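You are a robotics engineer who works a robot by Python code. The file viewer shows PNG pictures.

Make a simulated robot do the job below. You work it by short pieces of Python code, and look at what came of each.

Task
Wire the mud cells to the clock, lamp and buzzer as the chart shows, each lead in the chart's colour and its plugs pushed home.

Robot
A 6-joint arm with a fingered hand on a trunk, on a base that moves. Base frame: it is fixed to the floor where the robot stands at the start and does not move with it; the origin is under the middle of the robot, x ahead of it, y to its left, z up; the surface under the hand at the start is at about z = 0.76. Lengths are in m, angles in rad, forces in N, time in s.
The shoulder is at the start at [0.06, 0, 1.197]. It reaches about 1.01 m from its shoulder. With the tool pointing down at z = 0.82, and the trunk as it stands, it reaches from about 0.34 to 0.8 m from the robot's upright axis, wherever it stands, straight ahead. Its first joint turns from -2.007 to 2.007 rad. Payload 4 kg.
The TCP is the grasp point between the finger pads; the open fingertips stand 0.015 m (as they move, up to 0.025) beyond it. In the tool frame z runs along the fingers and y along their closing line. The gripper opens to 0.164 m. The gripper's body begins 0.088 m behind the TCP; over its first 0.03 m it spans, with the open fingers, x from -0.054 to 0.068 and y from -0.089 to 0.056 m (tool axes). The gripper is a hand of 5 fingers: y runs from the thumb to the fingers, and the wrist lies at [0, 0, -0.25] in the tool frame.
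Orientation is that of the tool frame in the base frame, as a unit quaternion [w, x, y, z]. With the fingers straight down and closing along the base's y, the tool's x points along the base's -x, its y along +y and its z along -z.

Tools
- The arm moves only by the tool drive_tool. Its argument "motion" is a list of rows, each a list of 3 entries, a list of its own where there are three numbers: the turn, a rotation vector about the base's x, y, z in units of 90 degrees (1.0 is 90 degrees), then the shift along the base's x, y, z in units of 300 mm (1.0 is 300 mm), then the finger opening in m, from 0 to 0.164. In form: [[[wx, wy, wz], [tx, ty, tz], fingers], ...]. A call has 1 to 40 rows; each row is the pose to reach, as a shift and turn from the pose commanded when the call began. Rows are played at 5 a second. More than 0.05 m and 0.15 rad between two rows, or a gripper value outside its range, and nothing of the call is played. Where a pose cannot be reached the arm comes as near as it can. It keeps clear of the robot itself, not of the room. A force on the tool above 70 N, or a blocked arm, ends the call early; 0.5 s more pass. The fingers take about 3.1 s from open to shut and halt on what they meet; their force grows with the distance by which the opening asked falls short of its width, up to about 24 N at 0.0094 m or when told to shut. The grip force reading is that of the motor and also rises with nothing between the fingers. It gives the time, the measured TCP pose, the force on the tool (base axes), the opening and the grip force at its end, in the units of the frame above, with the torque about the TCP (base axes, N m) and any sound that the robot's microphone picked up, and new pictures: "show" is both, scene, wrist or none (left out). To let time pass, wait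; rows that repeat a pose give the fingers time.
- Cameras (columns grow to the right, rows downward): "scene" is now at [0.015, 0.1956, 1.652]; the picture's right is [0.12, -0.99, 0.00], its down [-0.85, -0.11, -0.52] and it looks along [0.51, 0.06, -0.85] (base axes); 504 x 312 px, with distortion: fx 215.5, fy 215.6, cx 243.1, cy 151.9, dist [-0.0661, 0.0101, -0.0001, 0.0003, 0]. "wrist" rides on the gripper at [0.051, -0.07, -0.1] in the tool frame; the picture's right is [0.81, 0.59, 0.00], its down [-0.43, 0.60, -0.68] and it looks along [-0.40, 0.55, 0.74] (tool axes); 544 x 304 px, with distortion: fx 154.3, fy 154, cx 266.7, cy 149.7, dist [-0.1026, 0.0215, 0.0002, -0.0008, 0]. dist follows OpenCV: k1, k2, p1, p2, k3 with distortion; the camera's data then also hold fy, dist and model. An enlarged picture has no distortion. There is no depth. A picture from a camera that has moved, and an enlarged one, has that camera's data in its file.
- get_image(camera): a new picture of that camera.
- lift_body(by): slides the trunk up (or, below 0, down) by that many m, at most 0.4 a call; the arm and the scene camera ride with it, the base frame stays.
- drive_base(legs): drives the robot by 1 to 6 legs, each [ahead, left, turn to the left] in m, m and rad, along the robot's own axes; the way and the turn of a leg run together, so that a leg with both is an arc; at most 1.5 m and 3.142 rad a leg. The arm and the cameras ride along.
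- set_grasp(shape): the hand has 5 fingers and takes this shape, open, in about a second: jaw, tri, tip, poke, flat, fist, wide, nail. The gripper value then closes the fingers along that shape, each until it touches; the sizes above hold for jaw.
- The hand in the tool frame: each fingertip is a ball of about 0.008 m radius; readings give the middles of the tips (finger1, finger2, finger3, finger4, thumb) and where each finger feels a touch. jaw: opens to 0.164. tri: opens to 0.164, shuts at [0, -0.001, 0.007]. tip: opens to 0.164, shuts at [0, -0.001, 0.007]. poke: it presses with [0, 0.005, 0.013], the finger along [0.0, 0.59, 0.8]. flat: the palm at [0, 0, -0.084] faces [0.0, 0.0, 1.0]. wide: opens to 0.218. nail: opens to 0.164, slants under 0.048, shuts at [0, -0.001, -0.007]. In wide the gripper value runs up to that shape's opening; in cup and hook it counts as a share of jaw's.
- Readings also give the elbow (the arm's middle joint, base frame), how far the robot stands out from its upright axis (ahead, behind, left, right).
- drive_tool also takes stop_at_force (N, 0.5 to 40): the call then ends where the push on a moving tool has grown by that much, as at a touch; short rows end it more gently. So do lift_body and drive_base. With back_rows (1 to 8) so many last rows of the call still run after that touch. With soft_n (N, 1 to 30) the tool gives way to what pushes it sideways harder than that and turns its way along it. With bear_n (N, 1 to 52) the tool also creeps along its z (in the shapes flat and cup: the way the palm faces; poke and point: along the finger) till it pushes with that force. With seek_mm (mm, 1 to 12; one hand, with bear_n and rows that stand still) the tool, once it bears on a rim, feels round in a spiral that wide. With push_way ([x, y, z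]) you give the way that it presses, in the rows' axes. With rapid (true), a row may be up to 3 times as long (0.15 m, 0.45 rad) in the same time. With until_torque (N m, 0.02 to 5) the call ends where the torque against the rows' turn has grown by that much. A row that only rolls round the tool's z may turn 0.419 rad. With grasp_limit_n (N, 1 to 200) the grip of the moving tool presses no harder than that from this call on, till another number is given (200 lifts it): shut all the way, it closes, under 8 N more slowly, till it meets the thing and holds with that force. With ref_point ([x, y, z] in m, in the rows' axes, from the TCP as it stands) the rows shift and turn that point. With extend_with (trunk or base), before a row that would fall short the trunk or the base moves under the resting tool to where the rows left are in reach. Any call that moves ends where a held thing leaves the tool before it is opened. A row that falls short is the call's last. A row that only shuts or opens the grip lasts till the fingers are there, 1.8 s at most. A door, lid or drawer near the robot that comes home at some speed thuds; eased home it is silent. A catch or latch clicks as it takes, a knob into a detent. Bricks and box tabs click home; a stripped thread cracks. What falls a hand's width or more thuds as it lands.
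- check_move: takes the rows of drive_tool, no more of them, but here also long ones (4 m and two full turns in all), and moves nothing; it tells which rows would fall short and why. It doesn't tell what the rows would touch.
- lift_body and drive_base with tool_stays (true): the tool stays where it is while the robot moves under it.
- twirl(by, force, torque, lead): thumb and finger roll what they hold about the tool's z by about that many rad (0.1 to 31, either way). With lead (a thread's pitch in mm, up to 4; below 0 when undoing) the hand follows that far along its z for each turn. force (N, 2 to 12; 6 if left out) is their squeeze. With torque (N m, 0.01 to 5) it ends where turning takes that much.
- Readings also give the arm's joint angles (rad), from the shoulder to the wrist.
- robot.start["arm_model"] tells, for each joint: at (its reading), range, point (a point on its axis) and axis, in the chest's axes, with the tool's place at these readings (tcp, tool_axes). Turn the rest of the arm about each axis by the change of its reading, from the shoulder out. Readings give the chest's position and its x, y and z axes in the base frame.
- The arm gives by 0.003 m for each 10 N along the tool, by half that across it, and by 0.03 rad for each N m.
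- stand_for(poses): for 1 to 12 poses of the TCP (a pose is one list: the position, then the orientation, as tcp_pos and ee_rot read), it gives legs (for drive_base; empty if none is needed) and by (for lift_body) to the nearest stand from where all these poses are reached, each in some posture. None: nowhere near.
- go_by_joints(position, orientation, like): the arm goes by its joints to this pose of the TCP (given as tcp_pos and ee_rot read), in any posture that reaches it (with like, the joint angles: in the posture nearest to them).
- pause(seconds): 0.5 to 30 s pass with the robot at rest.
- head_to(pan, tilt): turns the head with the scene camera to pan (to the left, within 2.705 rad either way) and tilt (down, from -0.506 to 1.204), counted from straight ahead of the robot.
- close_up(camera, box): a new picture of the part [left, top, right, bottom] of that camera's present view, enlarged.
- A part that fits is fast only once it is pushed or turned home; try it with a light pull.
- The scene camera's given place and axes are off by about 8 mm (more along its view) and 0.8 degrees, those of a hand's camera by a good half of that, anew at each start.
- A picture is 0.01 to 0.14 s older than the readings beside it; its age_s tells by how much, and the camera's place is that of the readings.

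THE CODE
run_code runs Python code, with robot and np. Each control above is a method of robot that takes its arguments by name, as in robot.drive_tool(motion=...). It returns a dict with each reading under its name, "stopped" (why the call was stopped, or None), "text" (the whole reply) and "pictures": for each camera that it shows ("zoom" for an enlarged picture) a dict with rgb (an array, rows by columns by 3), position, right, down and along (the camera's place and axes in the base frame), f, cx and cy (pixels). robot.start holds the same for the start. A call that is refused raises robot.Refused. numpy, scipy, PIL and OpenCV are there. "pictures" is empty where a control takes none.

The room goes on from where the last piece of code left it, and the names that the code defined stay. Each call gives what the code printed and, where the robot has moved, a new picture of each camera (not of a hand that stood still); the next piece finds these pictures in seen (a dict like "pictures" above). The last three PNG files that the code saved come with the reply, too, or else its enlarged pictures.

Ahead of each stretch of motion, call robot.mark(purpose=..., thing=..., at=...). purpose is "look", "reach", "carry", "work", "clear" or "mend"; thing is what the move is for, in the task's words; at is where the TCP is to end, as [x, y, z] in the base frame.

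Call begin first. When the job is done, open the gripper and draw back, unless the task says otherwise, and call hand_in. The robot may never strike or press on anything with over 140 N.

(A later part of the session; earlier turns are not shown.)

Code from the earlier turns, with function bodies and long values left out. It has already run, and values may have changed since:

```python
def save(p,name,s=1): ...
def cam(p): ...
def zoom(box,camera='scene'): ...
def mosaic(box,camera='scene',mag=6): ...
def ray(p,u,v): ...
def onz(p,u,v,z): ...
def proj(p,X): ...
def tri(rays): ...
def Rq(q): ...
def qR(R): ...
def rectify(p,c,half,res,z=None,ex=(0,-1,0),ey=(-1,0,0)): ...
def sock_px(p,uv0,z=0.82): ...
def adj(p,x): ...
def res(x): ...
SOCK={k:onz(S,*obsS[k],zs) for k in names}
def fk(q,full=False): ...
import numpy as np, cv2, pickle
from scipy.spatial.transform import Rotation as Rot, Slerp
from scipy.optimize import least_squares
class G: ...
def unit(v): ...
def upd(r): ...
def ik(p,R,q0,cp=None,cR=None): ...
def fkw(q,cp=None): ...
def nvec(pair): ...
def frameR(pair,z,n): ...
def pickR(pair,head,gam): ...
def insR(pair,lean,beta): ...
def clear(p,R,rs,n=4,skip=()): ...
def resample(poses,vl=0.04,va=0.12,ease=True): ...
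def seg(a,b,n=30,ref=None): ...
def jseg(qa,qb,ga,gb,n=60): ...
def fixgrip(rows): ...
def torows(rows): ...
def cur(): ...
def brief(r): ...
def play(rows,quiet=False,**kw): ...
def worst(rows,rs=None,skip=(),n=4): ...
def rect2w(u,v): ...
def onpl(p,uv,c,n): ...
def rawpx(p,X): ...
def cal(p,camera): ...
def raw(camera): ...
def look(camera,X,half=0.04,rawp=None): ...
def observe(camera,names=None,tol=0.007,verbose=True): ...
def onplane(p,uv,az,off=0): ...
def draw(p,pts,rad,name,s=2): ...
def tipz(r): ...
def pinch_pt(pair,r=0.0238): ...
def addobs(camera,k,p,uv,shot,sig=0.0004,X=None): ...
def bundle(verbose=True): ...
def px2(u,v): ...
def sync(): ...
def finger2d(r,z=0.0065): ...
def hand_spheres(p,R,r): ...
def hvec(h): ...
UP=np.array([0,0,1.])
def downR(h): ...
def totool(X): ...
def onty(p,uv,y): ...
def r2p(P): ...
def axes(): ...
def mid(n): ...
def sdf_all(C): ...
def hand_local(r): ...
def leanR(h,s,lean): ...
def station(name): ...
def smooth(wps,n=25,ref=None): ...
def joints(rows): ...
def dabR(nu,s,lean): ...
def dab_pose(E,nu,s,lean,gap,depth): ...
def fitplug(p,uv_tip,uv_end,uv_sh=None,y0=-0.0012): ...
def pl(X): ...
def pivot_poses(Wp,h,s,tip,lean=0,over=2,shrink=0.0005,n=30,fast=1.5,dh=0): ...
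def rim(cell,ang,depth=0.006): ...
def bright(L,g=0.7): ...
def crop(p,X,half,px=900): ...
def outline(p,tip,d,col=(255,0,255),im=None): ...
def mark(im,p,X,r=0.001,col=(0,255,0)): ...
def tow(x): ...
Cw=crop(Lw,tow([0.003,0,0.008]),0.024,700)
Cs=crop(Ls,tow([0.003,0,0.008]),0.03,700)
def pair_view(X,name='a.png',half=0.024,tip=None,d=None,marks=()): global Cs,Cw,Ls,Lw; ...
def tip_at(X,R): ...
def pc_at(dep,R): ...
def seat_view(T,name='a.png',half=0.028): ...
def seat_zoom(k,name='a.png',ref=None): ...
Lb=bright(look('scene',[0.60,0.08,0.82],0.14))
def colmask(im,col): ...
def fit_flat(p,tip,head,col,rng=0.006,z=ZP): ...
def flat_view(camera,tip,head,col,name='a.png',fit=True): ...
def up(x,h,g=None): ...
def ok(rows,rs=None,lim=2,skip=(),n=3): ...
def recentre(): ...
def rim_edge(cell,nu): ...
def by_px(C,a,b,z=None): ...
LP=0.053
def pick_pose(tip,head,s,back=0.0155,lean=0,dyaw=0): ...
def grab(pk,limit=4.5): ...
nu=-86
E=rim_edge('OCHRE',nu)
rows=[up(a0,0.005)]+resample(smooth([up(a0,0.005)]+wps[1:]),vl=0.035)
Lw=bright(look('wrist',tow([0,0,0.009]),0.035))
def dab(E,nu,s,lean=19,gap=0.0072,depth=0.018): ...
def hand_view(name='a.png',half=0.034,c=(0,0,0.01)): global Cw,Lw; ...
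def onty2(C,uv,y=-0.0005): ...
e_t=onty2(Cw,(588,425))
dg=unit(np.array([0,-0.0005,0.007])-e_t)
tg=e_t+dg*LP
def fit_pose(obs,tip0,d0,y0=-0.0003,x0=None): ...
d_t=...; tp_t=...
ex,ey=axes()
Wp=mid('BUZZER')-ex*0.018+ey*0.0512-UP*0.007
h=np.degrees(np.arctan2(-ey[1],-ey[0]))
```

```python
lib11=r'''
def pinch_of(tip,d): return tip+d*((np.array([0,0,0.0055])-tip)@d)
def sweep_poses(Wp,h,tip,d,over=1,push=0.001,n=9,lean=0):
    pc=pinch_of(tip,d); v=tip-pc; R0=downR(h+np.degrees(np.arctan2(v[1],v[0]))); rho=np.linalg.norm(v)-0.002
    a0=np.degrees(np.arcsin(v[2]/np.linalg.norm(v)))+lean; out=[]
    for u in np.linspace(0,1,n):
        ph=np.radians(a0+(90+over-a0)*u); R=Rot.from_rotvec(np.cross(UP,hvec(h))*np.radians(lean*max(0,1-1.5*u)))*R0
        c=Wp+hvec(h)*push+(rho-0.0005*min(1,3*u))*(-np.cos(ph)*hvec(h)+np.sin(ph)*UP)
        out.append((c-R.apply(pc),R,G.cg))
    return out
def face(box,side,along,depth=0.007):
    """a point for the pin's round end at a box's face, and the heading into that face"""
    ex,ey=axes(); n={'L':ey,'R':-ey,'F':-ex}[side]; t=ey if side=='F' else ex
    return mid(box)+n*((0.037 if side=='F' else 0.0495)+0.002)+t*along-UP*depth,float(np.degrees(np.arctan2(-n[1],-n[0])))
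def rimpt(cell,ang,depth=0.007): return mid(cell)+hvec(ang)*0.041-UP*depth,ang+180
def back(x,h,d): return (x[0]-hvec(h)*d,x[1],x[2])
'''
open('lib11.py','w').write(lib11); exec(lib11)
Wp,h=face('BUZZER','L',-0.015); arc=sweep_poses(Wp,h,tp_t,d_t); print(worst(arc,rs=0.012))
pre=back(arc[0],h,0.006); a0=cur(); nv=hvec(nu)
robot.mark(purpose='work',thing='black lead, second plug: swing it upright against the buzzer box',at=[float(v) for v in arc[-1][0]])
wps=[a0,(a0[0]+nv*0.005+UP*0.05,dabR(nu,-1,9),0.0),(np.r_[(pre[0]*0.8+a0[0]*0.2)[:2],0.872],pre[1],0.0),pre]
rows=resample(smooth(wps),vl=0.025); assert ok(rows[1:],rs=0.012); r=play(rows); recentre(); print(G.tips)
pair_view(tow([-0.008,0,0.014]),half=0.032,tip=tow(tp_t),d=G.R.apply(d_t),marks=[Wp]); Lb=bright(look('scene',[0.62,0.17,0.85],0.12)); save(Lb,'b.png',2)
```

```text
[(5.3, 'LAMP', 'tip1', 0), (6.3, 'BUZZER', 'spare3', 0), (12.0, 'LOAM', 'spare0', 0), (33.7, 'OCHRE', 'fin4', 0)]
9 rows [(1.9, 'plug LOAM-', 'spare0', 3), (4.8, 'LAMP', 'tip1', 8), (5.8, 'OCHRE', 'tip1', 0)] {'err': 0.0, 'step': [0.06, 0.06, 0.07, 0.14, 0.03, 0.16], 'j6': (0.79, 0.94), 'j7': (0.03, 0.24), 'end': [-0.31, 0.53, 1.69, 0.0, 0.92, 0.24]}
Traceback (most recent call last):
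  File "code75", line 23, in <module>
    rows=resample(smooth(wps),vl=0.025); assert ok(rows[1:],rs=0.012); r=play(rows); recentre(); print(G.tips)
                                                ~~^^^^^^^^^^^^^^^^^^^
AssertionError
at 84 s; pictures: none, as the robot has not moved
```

```python
wps=[a0,(a0[0]+nv*0.005+UP*0.05,dabR(nu,-1,9),0.0),(np.array([0.665,0.10,0.875]),pre[1],0.0),up(pre,0.028),pre]
rows=resample(smooth(wps),vl=0.028); assert ok(rows[1:],rs=0.012); r=play(rows); recentre(); print(G.tips)
pair_view(tow([-0.008,0,0.014]),half=0.032,tip=tow(tp_t),d=G.R.apply(d_t),marks=[Wp]); Lb=bright(look('scene',[0.62,0.17,0.85],0.12)); save(Lb,'b.png',2)
```

```text
9 rows [(4.8, 'LAMP', 'tip1', 8), (6.3, 'BUZZER', 'spare3', 8), (9.0, 'OCHRE', 'tip1', 0)] {'err': 0.0, 'step': [0.05, 0.07, 0.09, 0.17, 0.05, 0.19], 'j6': (0.8, 0.97), 'j7': (0.06, 0.24), 'end': [-0.31, 0.53, 1.69, 0.0, 0.92, 0.24]}
clock 86.4 | tcp_pos [0.6766, 0.1715, 0.8405] | force [-0.4, 0.9, 1.4] | torque [0.0, 0.01, -0.02] | finger_gap 0.008 | finger_force 4.4 | joint angles [-0.314, 0.527, 0.0, 1.693, -0.003, 0.918, 0.239]
    {'touch': [None, [0.0038, 0.0061, 0.0063], None, None, [0.0001, -0.0067, 0.0071]], "joints allow a turn about the tool's z of": [2.793, -3.142]}
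    off target mm [ 0.3 -0.9 -0.4] deg [-0.16 -0.17  0.03]
[[ 0.0962 -0.0317  0.0005]
 [ 0.0064  0.0093  0.0061]
 [-0.0069  0.0096  0.0056]
 [-0.0975 -0.0322  0.0015]
 [-0.0001 -0.0111  0.0058]]
at 86 s; pictures: scene, wrist, a.png, b.png
```

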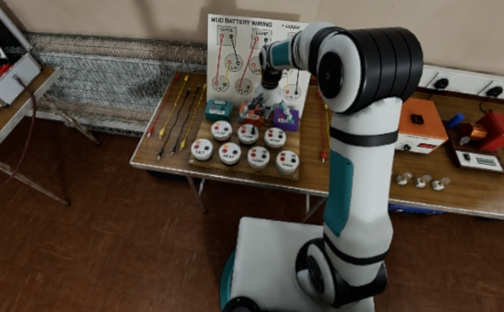

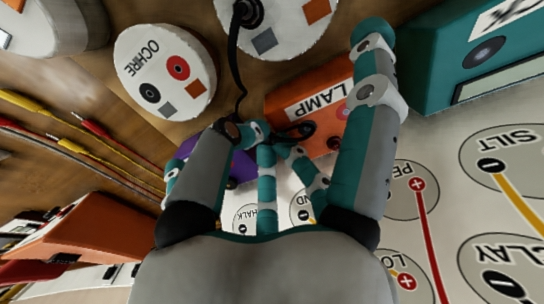

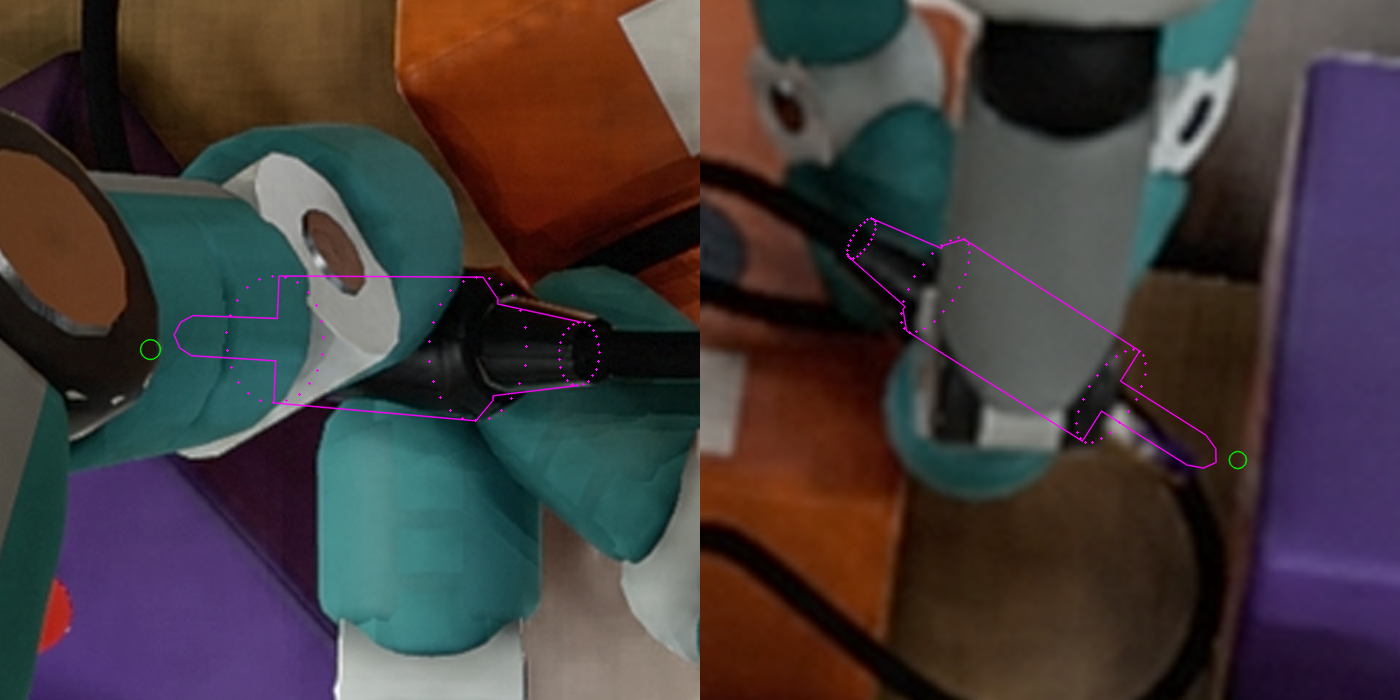

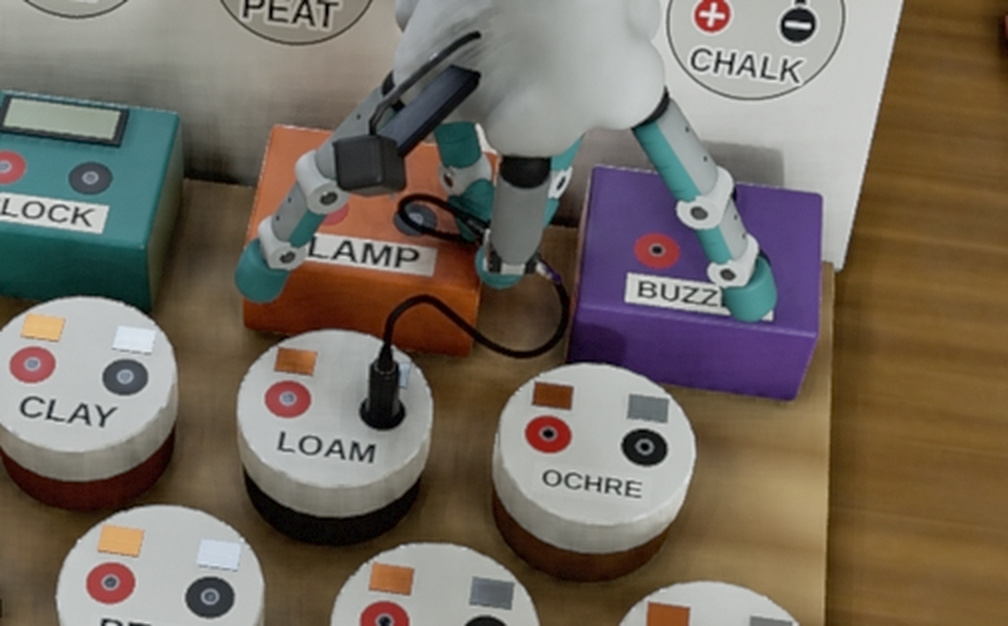

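```python
print(G.p,G.cpos,G.q,G.tips,h,Wp)
print(G.r['text'])
pair_view(tow([-0.01,0,0.015]),'a.png',half=0.04,tip=tow(tp_t),d=G.R.apply(d_t))
L=look('scene',np.array([0.62,0.19,0.82]),0.13); save(bright(L,0.8),'b.png',2)
save(raw('wrist'),'c.png',2)
```

```text
[0.6766 0.1715 0.8405] [0.6764 0.1721 0.8407] [-0.314  0.527  1.693 -0.003  0.918  0.239] [[ 0.0962 -0.0317  0.0005]
 [ 0.0064  0.0093  0.0061]
 [-0.0069  0.0096  0.0056]
 [-0.0975 -0.0322  0.0015]
 [-0.0001 -0.0111  0.0058]] -92.1930711761285 [0.6746 0.1404 0.814 ]
clock: 86.4
tcp_pos: [0.6766, 0.1715, 0.8405]
ee_rot: [0.002, 0.679, 0.734, 0.0]
force: [-0.4, 0.9, 1.4]
torque: [0.0, 0.01, -0.02]
finger_gap: 0.008
finger_force: 4.4
shape: tip
fingertips: [[0.0962, -0.0317, 0.0005], [0.0064, 0.0093, 0.0061], [-0.0069, 0.0096, 0.0056], [-0.0975, -0.0322, 0.0015], [-0.0001, -0.0111, 0.0058]]
touch: [-, [0.0038, 0.0061, 0.0063], -, -, [0.0001, -0.0067, 0.0071]]
joint angles: [-0.314, 0.527, 0.0, 1.693, -0.003, 0.918, 0.239]
elbow: [0.3448, 0.061, 1.3073]
joints allow a turn about the tool's z of: [2.793, -3.142]
trunk travel left (down, up): [-0.548, 0.442]
robot x, y, heading: [0.0846, -0.0007, -0.002]
stands out: [0.648, 0.321, 0.308, 0.308]
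chest position: [0.0861, 0.0003, 1.0191]
chest axes: [[1.0, -0.001, -0.0015], [0.001, 1.0, -0.0014], [0.0015, 0.0014, 1.0]]
head pan, tilt: [0.126, 1.025]
at 86 s; pictures: a.png, b.png, c.png
```

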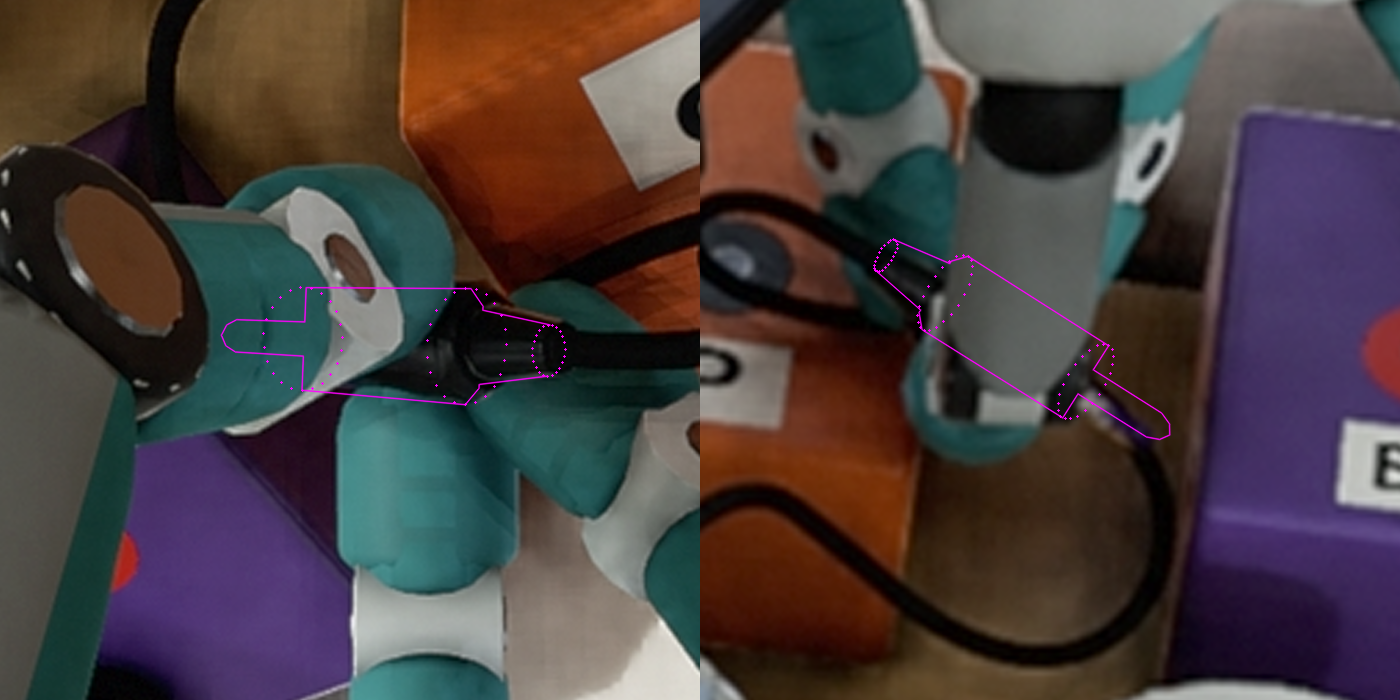

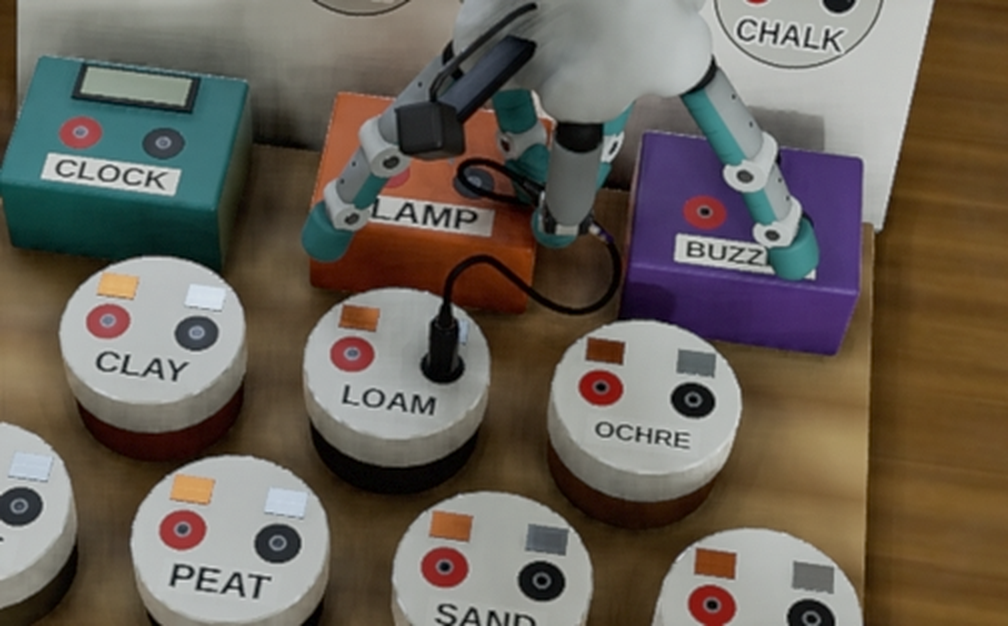

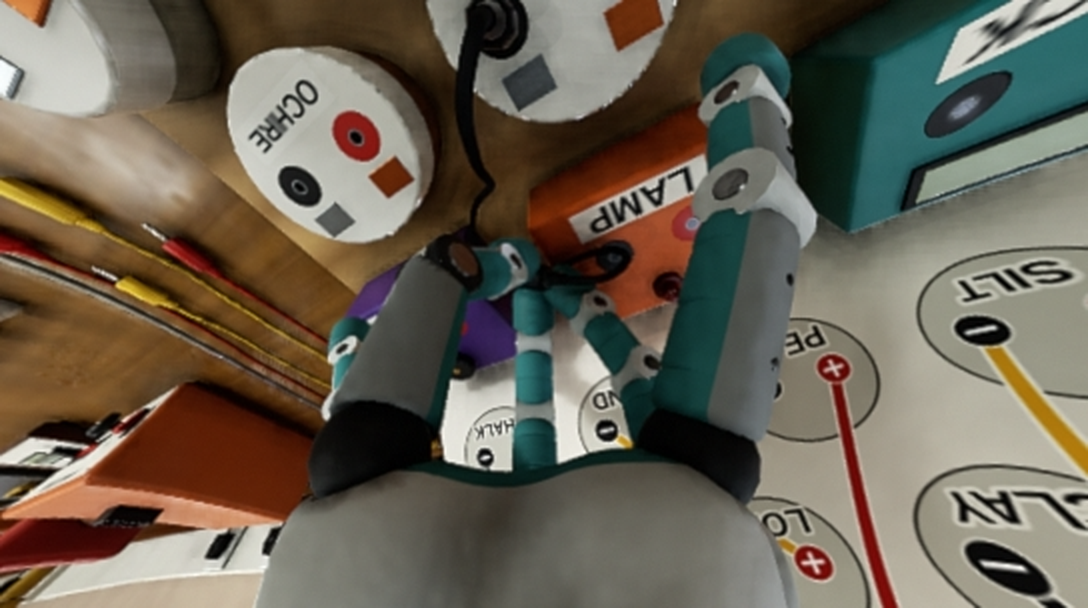

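```python
Cw0=Cw
pair_view(tow([-0.022,-0.003,0.025]),'a.png',half=0.018)
CsA=Cs
save(np.hstack([Cs['rgb'],outline(Cs,tow(tp_t),G.R.apply(d_t))]),'a.png')
```

```text
at 86 s; pictures: a.png
```

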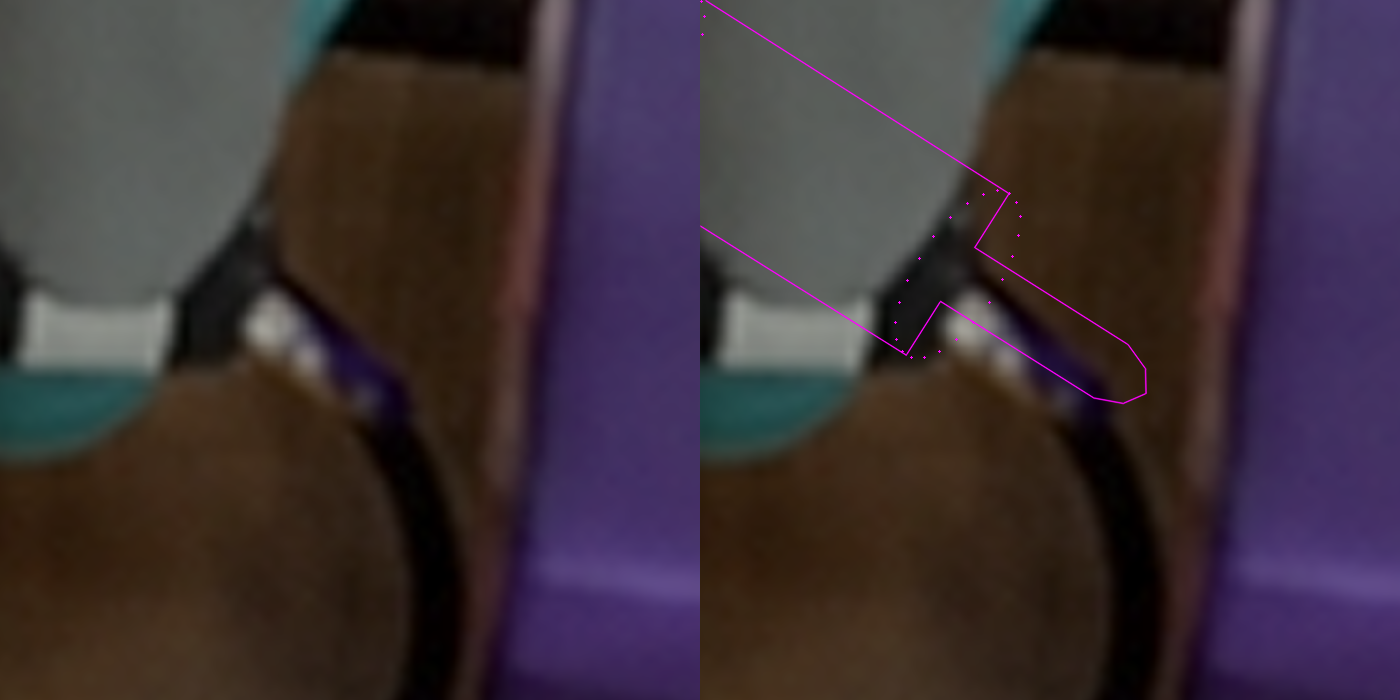

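```python
tp_t,d_t=fit_pose([(CsA,0.0,(402,425),0.0005),(CsA,0.016,(255,298),0.0006),(Cw0,0.053,(556,349),0.0005),(Cw0,0.043,(462,346),0.001)],tp_t,d_t)
print(tow(tp_t))
Wp,h=face('BUZZER','L',-0.015)
arc=sweep_poses(Wp,h,tp_t,d_t)
for a in arc: print(a[0].round(4),np.degrees((a[1]*G.R.inv()).as_rotvec()).round(1))
G.spare='in'
rows=[back(arc[0],h,0.003)]+arc
print(ok(rows,rs=0.012))
```

```text
tip [-0.0267 -0.0044  0.0305] dir [-0.783 -0.116  0.611] down 38.0 side -6.7 at pinch [ 0.0021 -0.0002  0.0081] pinch to tip 0.0367 res 1.6
[0.6743 0.1445 0.81  ]
[0.676  0.1648 0.8434] [0.2 0.2 1.8]
[0.6759 0.162  0.8463] [0.2 0.2 1.8]
[0.6758 0.1589 0.8488] [0.2 0.2 1.8]
[0.6757 0.1556 0.8511] [0.2 0.2 1.8]
[0.6755 0.1522 0.853 ] [0.2 0.2 1.8]
[0.6754 0.1485 0.8545] [0.2 0.2 1.8]
[0.6752 0.1446 0.8556] [0.2 0.2 1.8]
[0.6751 0.1407 0.8562] [0.2 0.2 1.8]
[0.6749 0.1367 0.8564] [0.2 0.2 1.8]
10 rows [(7.4, 'LAMP', 'tip1', 0), (8.8, 'BUZZER', 'spare3', 0), (11.7, 'LOAM', 'spare0', 1)] {'err': 0.0, 'step': [0.01, 0.01, 0.0, 0.0, 0.01, 0.04], 'j6': (0.93, 0.94), 'j7': (0.14, 0.2), 'end': [-0.25, 0.48, 1.72, 0.0, 0.94, 0.14]}
True
at 86 s; pictures: none, as the robot has not moved
```

```python
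r=play(rows,stop_at_force=7)
print(r['touch'],G.tips[[1,2,4]].tolist())
pair_view(tow([0,0,0.022]),'a.png',half=0.032,tip=tow([0,-0.004,0.043]),d=G.R.apply([0,-0.1,1]))
```

```text
clock 89.0 | tcp_pos [0.6744, 0.1363, 0.8549] | force [0.1, -0.4, -0.6] | torque [0.03, 0.02, 0.01] | finger_gap 0.0071 | finger_force 4.3 | joint angles [-0.255, 0.476, 0.0, 1.73, -0.003, 0.934, 0.154]
    {'touch': [None, [0.0034, 0.0064, 0.0054], None, None, [0.0003, -0.0066, 0.0065]], "joints allow a turn about the tool's z of": [2.793, -3.142]}
    off target mm [-0.5 -0.4 -1.5] deg [-0.24 -0.09 -0.31]
[None, [0.0034, 0.0064, 0.0054], None, None, [0.0003, -0.0066, 0.0065]] [[0.0062, 0.0088, 0.0069], [-0.0073, 0.0081, 0.0059], [0.0006, -0.0097, 0.0049]]
at 89 s; pictures: scene, wrist, a.png
```

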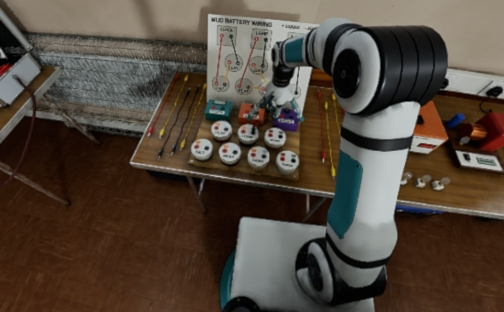

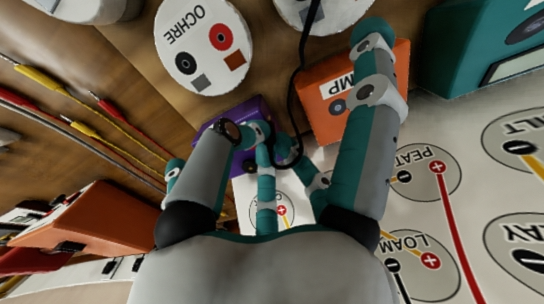

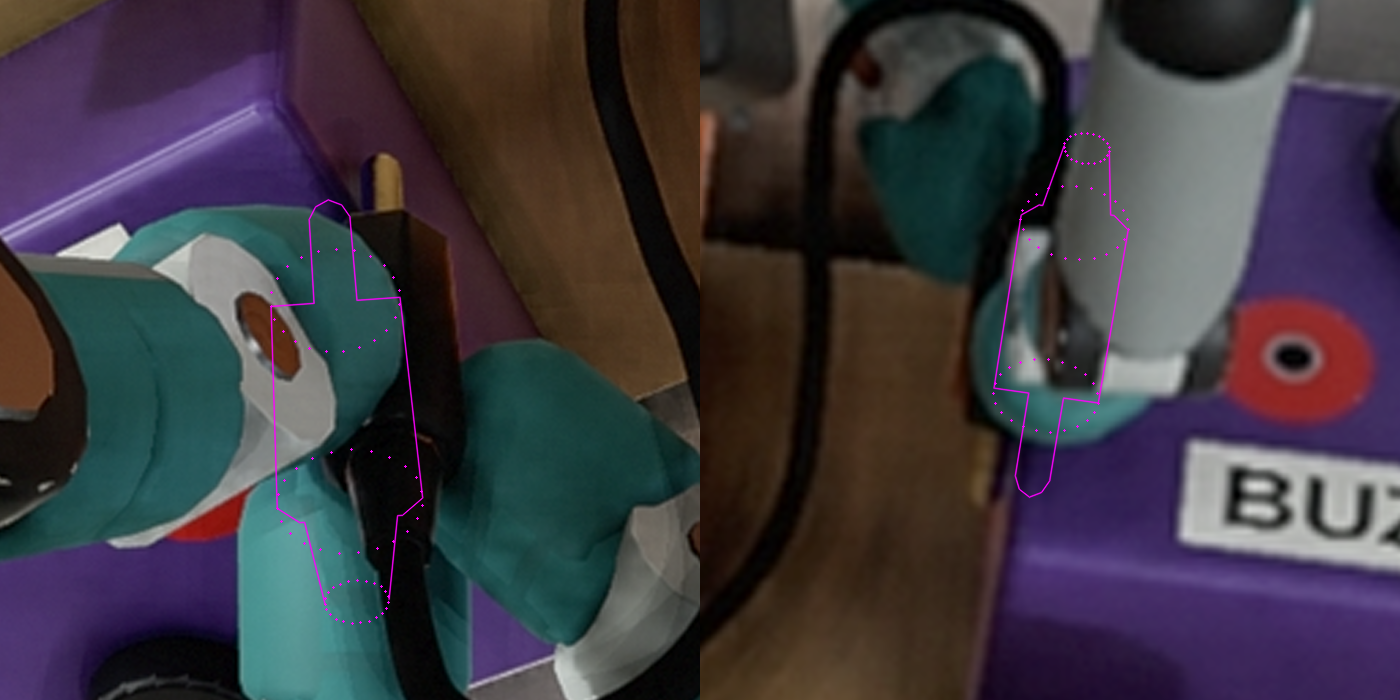

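```python
tp_t,d_t=fit_pose([(Cw,0.0,(382,155),0.0004),(Cw,0.053,(406,566),0.0006),(Cs,0.0,(283,503),0.0006)],np.array([0.004,-0.004,0.043]),np.array([0,0,1.]))
r=play([cur()]*3,grasp_limit_n=11)
print(r['touch'],G.tips[[1,2,4]].tolist())
pair_view(tow([0.003,0,0.022]),'a.png',half=0.032,tip=tow(tp_t),d=G.R.apply(d_t))
```

```text
tip [ 0.0062 -0.004   0.0447] dir [ 0.036 -0.109  0.993] down 88.0 side -6.3 at pinch [0.0048 0.0003 0.0054] pinch to tip 0.0396 res 1.3
clock 90.0 | tcp_pos [0.6744, 0.1365, 0.8549] | force [-0.1, -0.6, 0.8] | torque [0.03, -0.02, 0.04] | finger_gap 0.007 | finger_force 7.9 | joint angles [-0.255, 0.476, 0.0, 1.73, -0.003, 0.934, 0.154]
    {'mean force': [0.11, 0.1, -0.21], 'touch': [None, [0.0039, 0.0063, 0.0059], [-0.0011, 0.0064, 0.005], None, [0.0012, -0.0057, 0.0049]], "joints allow a turn about the tool's z of": [2.793, -3.142]}
    off target mm [-0.5 -0.2 -1.5] deg [-0.24 -0.09 -0.31]
[None, [0.0039, 0.0063, 0.0059], [-0.0011, 0.0064, 0.005], None, [0.0012, -0.0057, 0.0049]] [[0.0061, 0.0086, 0.0058], [-0.0069, 0.0057, 0.005], [0.0006, -0.0088, 0.0046]]
at 90 s; pictures: scene, wrist, a.png
```

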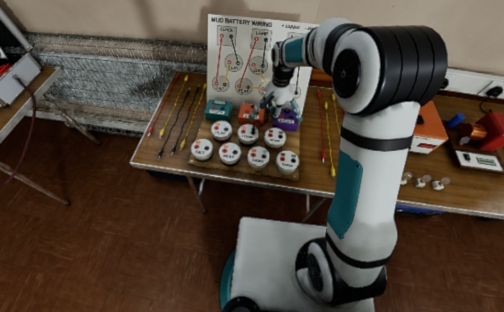

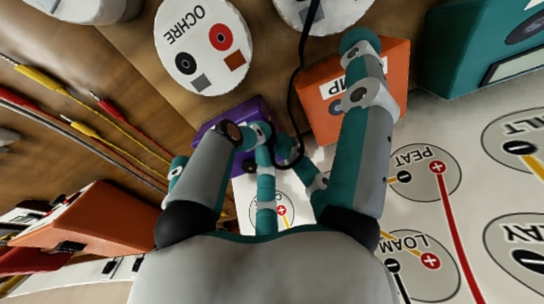

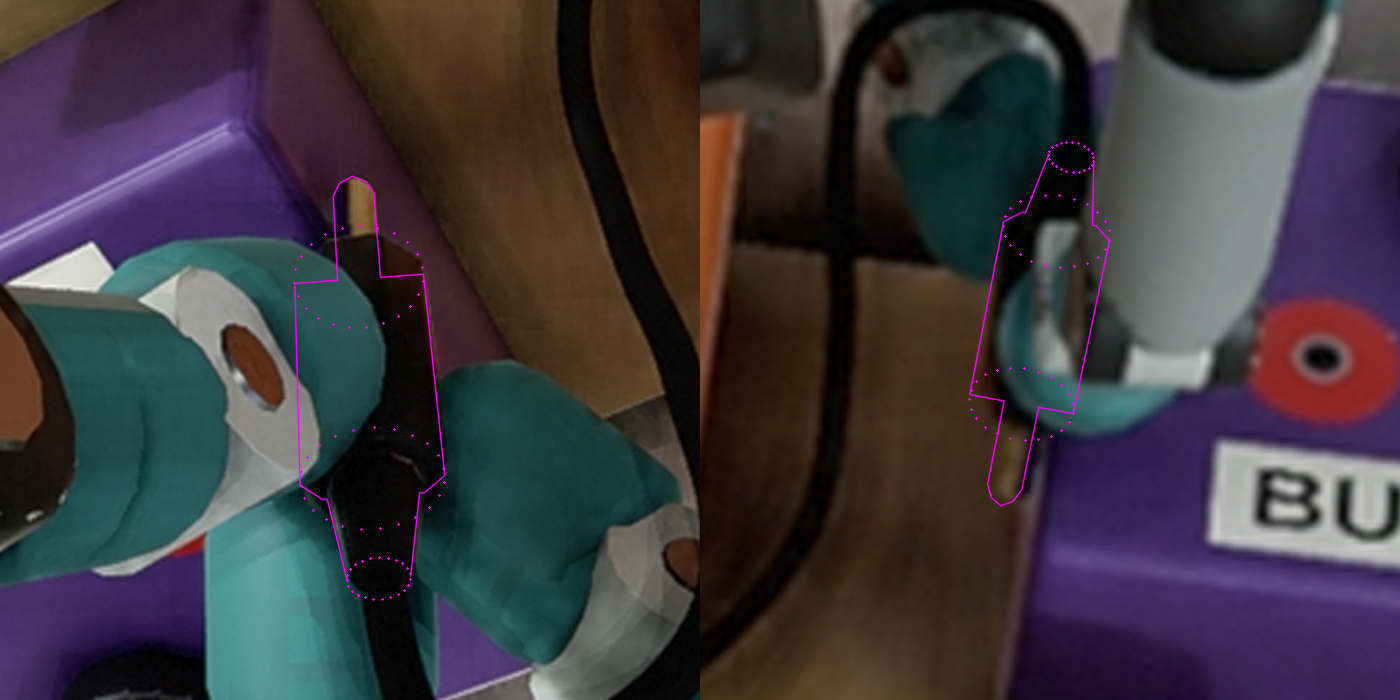

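```python
src='''
def plumbR(R,d,f=1.0):
    """R turned the short way so that the held plug (d in the tool) points straight down"""
    w=R.apply(d); ax=np.cross(w,-UP); an=np.arcsin(min(1,np.linalg.norm(ax)))
    return Rot.from_rotvec(unit(ax+1e-12)*an*f)*R
def tip_pose(X,R,tp): return (np.asarray(X)-R.apply(tp),R,G.cg)
def headof(R): x=R.apply([1,0,0]); return float(np.degrees(np.arctan2(x[1],x[0])))
'''
open('lib12.py','w').write(src); exec(src)
T=SOCK['LAMP-']; R1=plumbR(downR(headof(G.R)),d_t)
hov=tip_pose(T+UP*0.012,R1,tp_t)
c0=cur(); w1=(c0[0]+[0,0.006,0.028],c0[1],G.cg); w2=up(hov,0.010)
rows=resample(smooth([c0,w1,w2,hov]),vl=0.018,va=0.06)
print(ok(rows,rs=0.012), hov[0])
tips=np.array([p+R.apply(tp_t) for p,R,g in rows]); print(tips.round(4))
```

```text
7 rows [(27.3, 'BUZZER', 'tip2', 0), (29.2, 'LOAM', 'spare0', 0), (30.8, 'LAMPtop', 'tip1', 6)] {'err': 0.0, 'step': [0.03, 0.02, 0.02, 0.02, 0.03, 0.05], 'j6': (0.9, 0.98), 'j7': (0.15, 0.33), 'end': [-0.39, 0.49, 1.66, -0.08, 0.9, 0.33]}
True [0.6918 0.2042 0.8781]
[[0.6703 0.144  0.8187]
 [0.6705 0.1473 0.8324]
 [0.6753 0.162  0.84  ]
 [0.6813 0.1788 0.8413]
 [0.6874 0.1956 0.8421]
 [0.6922 0.2087 0.8401]
 [0.6922 0.2089 0.833 ]]
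at 90 s; pictures: none, as the robot has not moved
```

```python
robot.mark(purpose='carry',thing='black lead plug to LAMP − socket',at=[float(v) for v in hov[0]])
r=play(rows)
print(r['touch'])
pair_view(T+UP*0.012,'a.png',half=0.02,tip=tow(tp_t),d=G.R.apply(d_t),marks=[T])
```

```text
clock 91.9 | tcp_pos [0.6926, 0.2056, 0.8774] | force [-0.8, -0.2, -0.3] | torque [-0.01, 0.01, 0.0] | finger_gap 0.0065 | finger_force 7.6 | joint angles [-0.386, 0.48, 0.0, 1.665, -0.08, 0.901, 0.326]
    {'touch': [None, [0.0054, 0.0062, 0.0058], [-0.001, 0.0042, 0.0045], None, [0.0009, -0.0059, 0.0049]], "joints allow a turn about the tool's z of": [2.618, -3.316]}
    off target mm [ 0.8  1.4 -0.7] deg [0.   0.11 0.09]
[None, [0.0054, 0.0062, 0.0058], [-0.001, 0.0042, 0.0045], None, [0.0009, -0.0059, 0.0049]]
at 92 s; pictures: scene, wrist, a.png
```

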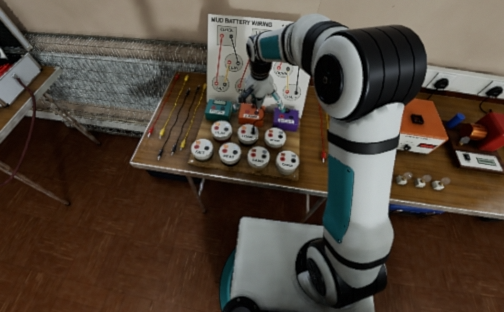

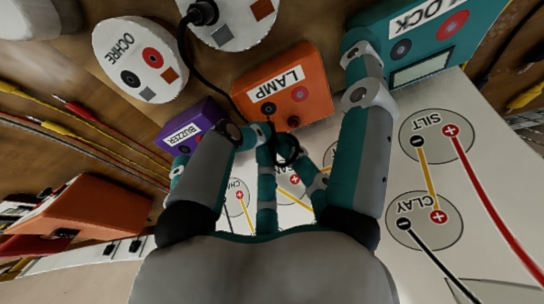

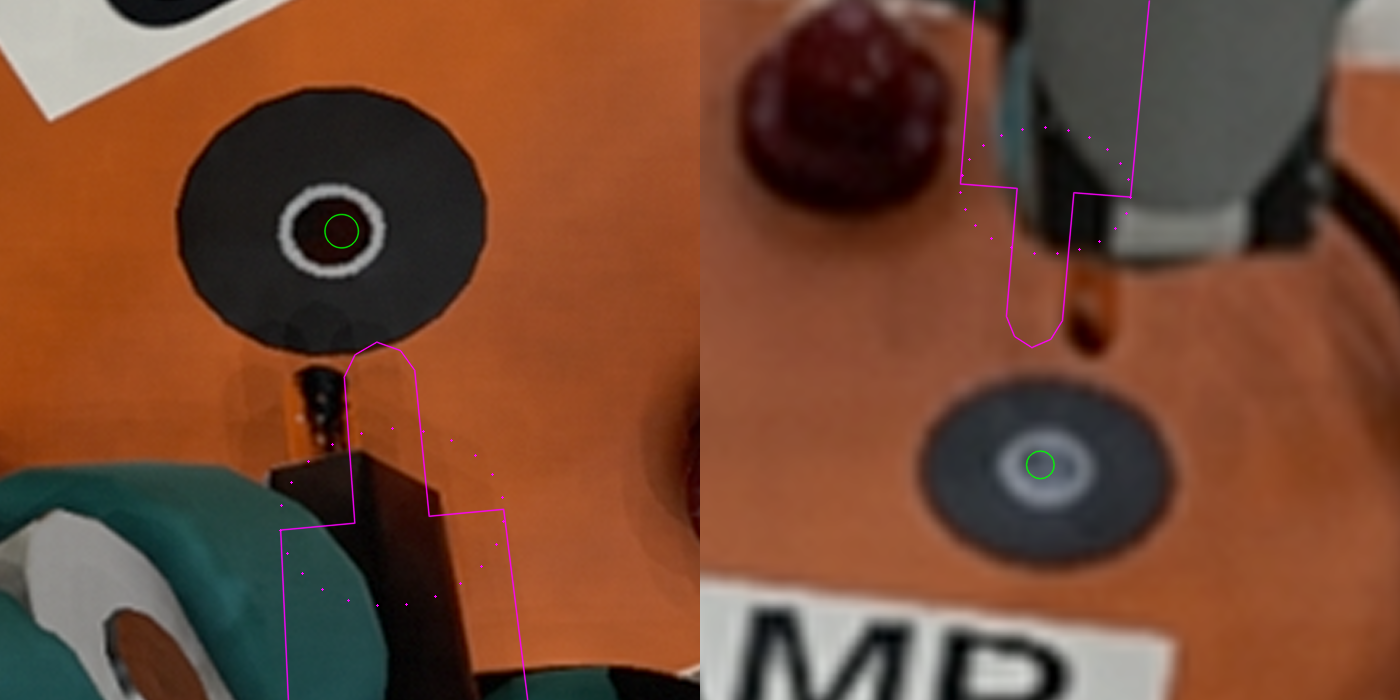

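```python
Xt,e1=tri([ray(Cw,317,365),ray(Cs,390,357)]); Xh,e2=tri([ray(Cw,331,230),ray(Cs,346,468)])
print(Xt,e1,Xh,e2,(Xt-Xh)*1000,totool(Xt))
Cw1,Cs1=Cw,Cs
pair_view(tow([0.003,0,0.022]),'a.png',half=0.032,tip=Xt,d=G.R.apply(d_t))
```

```text
[0.6934 0.2061 0.8313] [np.float64(0.00013184335868950809), np.float64(0.00013184335868943992)] [0.6918 0.2084 0.8212] [np.float64(1.165873492378891e-05), np.float64(1.1658734923835085e-05)] [ 1.6206 -2.3306 10.0823] [ 0.002  -0.0041  0.0459]
at 92 s; pictures: a.png
```

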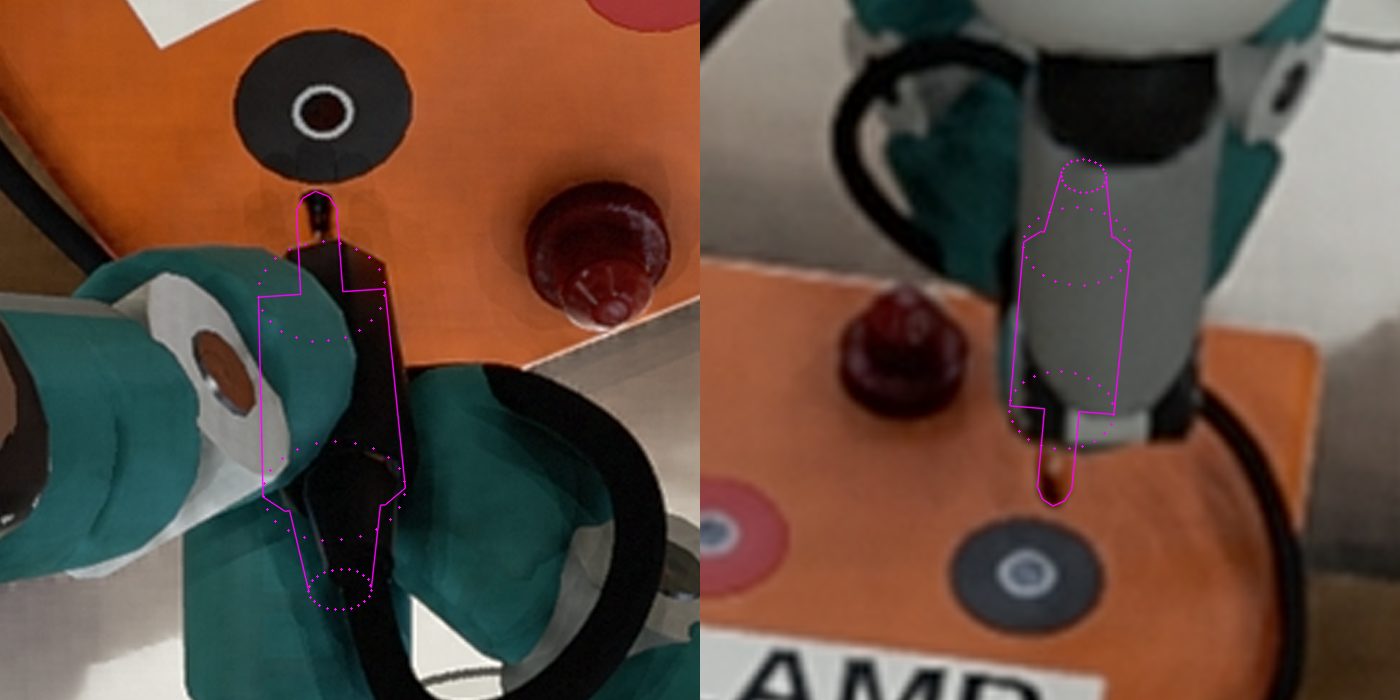

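```python
tp_t,d_t=fit_pose([(Cw1,0.0,(317,365),0.0002),(Cs1,0.0,(390,357),0.0003),(Cw,0.053,(371,585),0.0006)],totool(Xt),d_t)
R1=plumbR(G.R,d_t); e=G.p-G.cpos; eR=G.R*G.cRt.inv()
def cmdp(x): return (x[0]-e,eR.inv()*x[1],x[2])
rows=[cmdp(tip_pose(Xh+UP*z,R1,tp_t)) for z in (0.007,0.004,0.003)]
print(np.degrees((R1*G.R.inv()).as_rotvec()), [x[0].round(4) for x in rows])
robot.mark(purpose='work',thing='push black plug home in LAMP − socket',at=[float(v) for v in tip_pose(Xh-UP*0.016,R1,tp_t)[0]])
r=play(rows)
pair_view(Xh+UP*0.004,'a.png',half=0.014,tip=tow(tp_t),d=G.R.apply(d_t),marks=[Xh])
```

```text
tip [ 0.0022 -0.0043  0.0454] dir [-0.01  -0.123  0.992] down 89.4 side -7.1 at pinch [0.0026 0.0006 0.0056] pinch to tip 0.0402 res 0.8
[ 2.6922 -0.6602  0.    ] [array([0.69  , 0.2043, 0.8745]), array([0.69  , 0.2043, 0.8715]), array([0.69  , 0.2043, 0.8705])]
clock 93.0 | tcp_pos [0.6897, 0.2057, 0.8705] | force [0.3, 0.1, -0.4] | torque [-0.01, 0.01, 0.0] | finger_gap 0.0065 | finger_force 7.9 | joint angles [-0.37, 0.469, 0.0, 1.705, -0.031, 0.841, 0.286]
    {'touch': [None, [0.0051, 0.0059, 0.0057], [-0.0012, 0.0035, 0.0051], None, [0.002, -0.0069, 0.0047]], "joints allow a turn about the tool's z of": [2.618, -3.316]}
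    off target mm [-0.3  1.4  0. ] deg [ 0.05 -0.15  0.01]
at 93 s; pictures: scene, wrist, a.png
```

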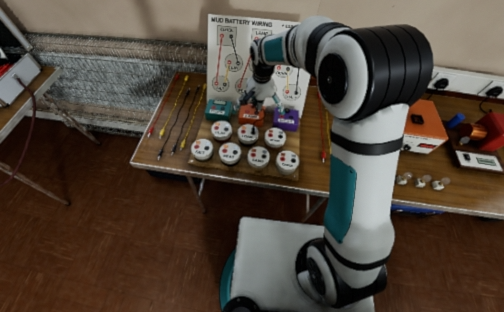

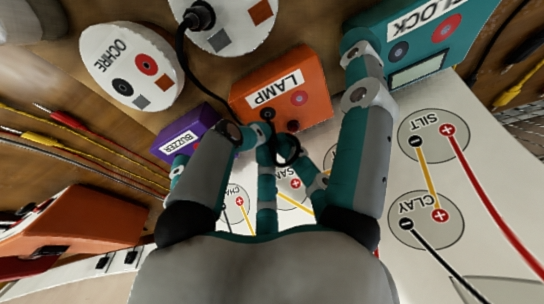

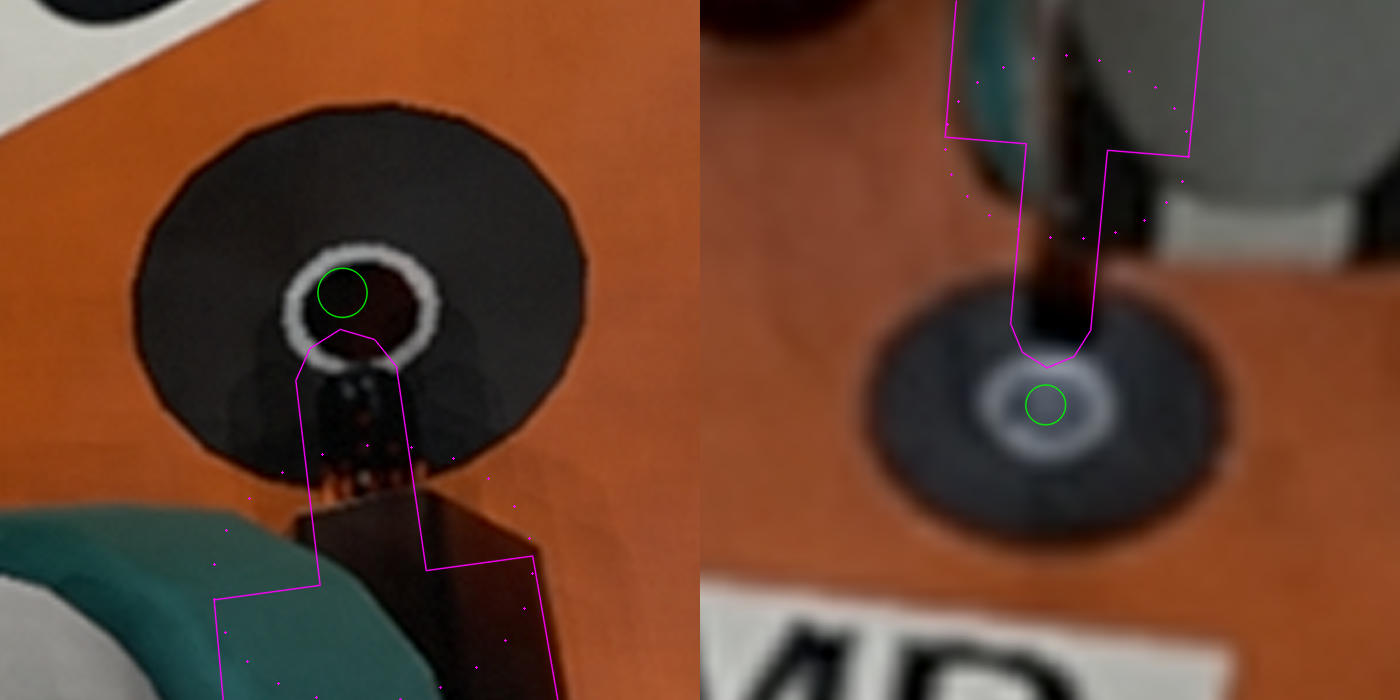

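```python
Xt,e1=tri([ray(Cw,358,362),ray(Cs,360,350)]); Xh,e2=tri([ray(Cw,361,308),ray(Cs,346,404)])
D=Xt-Xh; print(Xt,e1,Xh,e2,D*1000,totool(Xt))
c=cur(); sh=-D*[1,1,0]
if np.linalg.norm(sh)<0.002:
    rows=[(c[0]+sh-UP*(D[2]-0.0015),c[1],G.cg),(c[0]+sh-UP*(D[2]+0.002),c[1],G.cg),(c[0]+sh-UP*(D[2]+0.006),c[1],G.cg)]
    r=play(rows,stop_at_force=2.5); print(r['touch'])
    pair_view(Xh+UP*0.012,'a.png',half=0.024,tip=tow(tp_t),d=G.R.apply(d_t),marks=[Xh])
```

```text
[0.6936 0.2079 0.8234] [np.float64(6.300396219431139e-05), np.float64(6.300396219429401e-05)] [0.694  0.2083 0.8191] [np.float64(0.00023416726136239892), np.float64(0.0002341672613622747)] [-0.3674 -0.3666  4.2407] [ 0.0013 -0.0019  0.0473]
clock 94.1 | tcp_pos [0.6897, 0.2052, 0.8607] | force [-0.1, 0.1, 2.2] | torque [0.01, -0.04, -0.01] | finger_gap 0.0065 | finger_force 8.1 | joint angles [-0.37, 0.482, 0.0, 1.712, -0.031, 0.82, 0.288]
    {'touch': [None, [0.0046, 0.0058, 0.0052], [-0.0019, 0.0038, 0.005], None, [0.0004, -0.0051, 0.0051]], "joints allow a turn about the tool's z of": [2.618, -3.316]}
    off target mm [-0.7  0.5  0.5] deg [ 0.12 -0.06  0.02]
[None, [0.0046, 0.0058, 0.0052], [-0.0019, 0.0038, 0.005], None, [0.0004, -0.0051, 0.0051]]
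at 94 s; pictures: scene, wrist, a.png
```

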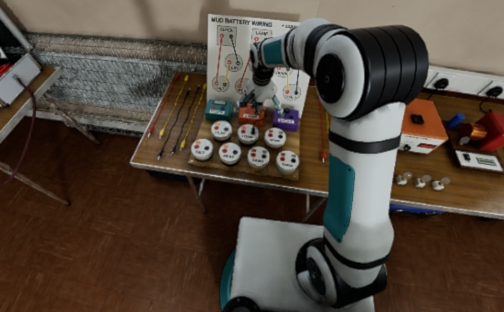

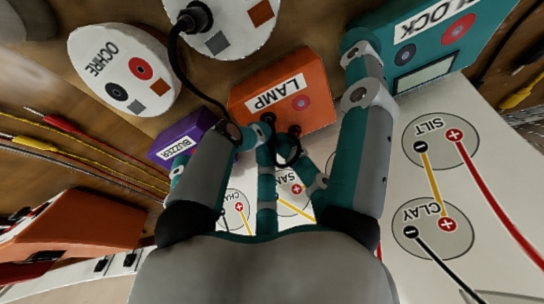

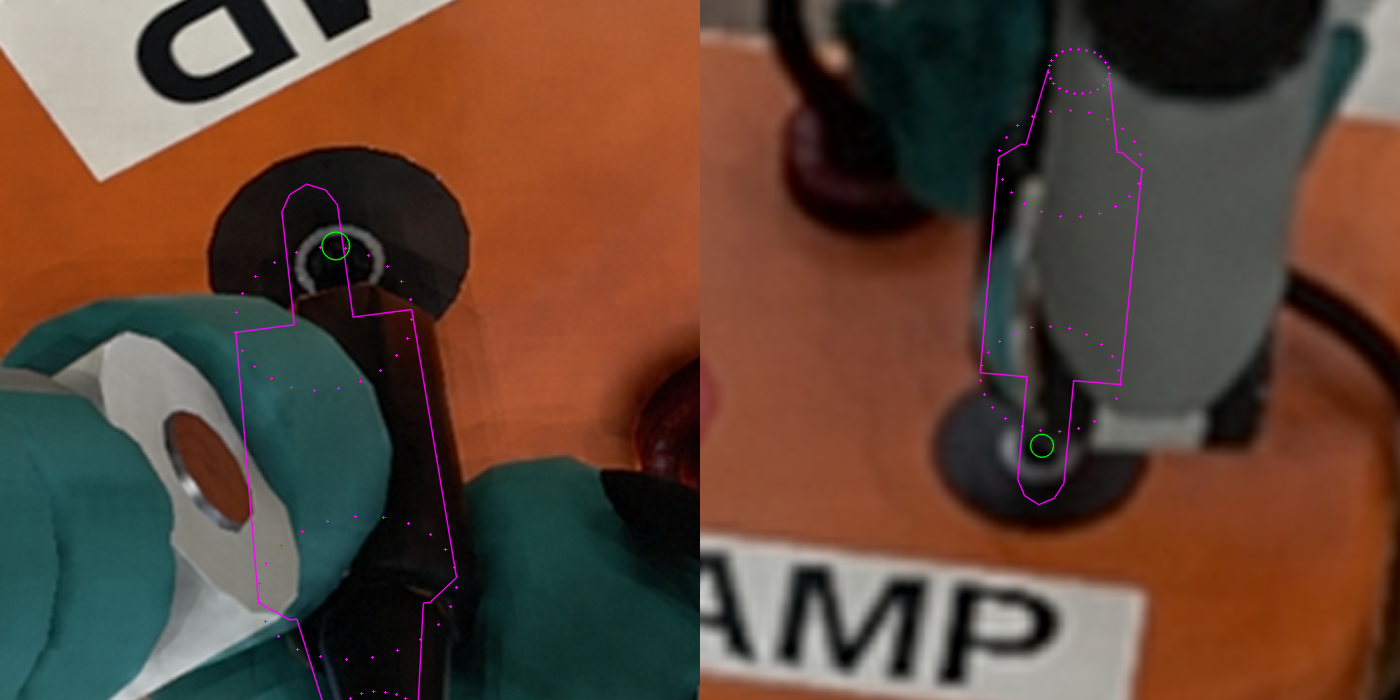

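```python
c=cur(); z0=G.p[2]
rows=[(c[0]-UP*d,c[1],G.cg) for d in (0.001,0.002,0.005,0.008,0.011,0.014,0.017,0.019)]
r=play(rows,stop_at_force=19,grasp_limit_n=24); print(r['touch'],r.get('heard'),(z0-G.p[2])*1000,G.tips[[1,2,4]].tolist())
pair_view(T+UP*0.014,'a.png',half=0.024,tip=T-UP*0.016,d=-UP,marks=[T])
```

```text
clock 96.0 | tcp_pos [0.6901, 0.2057, 0.846] | force [0.5, -3.0, 13.3] | torque [0.03, -0.01, 0.01] | finger_gap 0.0071 | finger_force 24.0 | joint angles [-0.37, 0.506, 0.0, 1.717, -0.031, 0.789, 0.288]
    {'touch': [None, [0.0044, 0.0072, 0.0063], [-0.0011, 0.0013, 0.0036], None, [0.0009, -0.0036, 0.0051]], "joints allow a turn about the tool's z of": [2.618, -3.316], 'heard': 'snap'}
    off target mm [-0.3  1.   4.8] deg [ 0.12 -0.22  0.09]
[None, [0.0044, 0.0072, 0.0063], [-0.0011, 0.0013, 0.0036], None, [0.0009, -0.0036, 0.0051]] snap 14.700000000000045 [[0.0045, 0.0089, 0.0066], [-0.0055, 0.0044, 0.0046], [0.0003, -0.0057, 0.0035]]
at 96 s; pictures: scene, wrist, a.png
```

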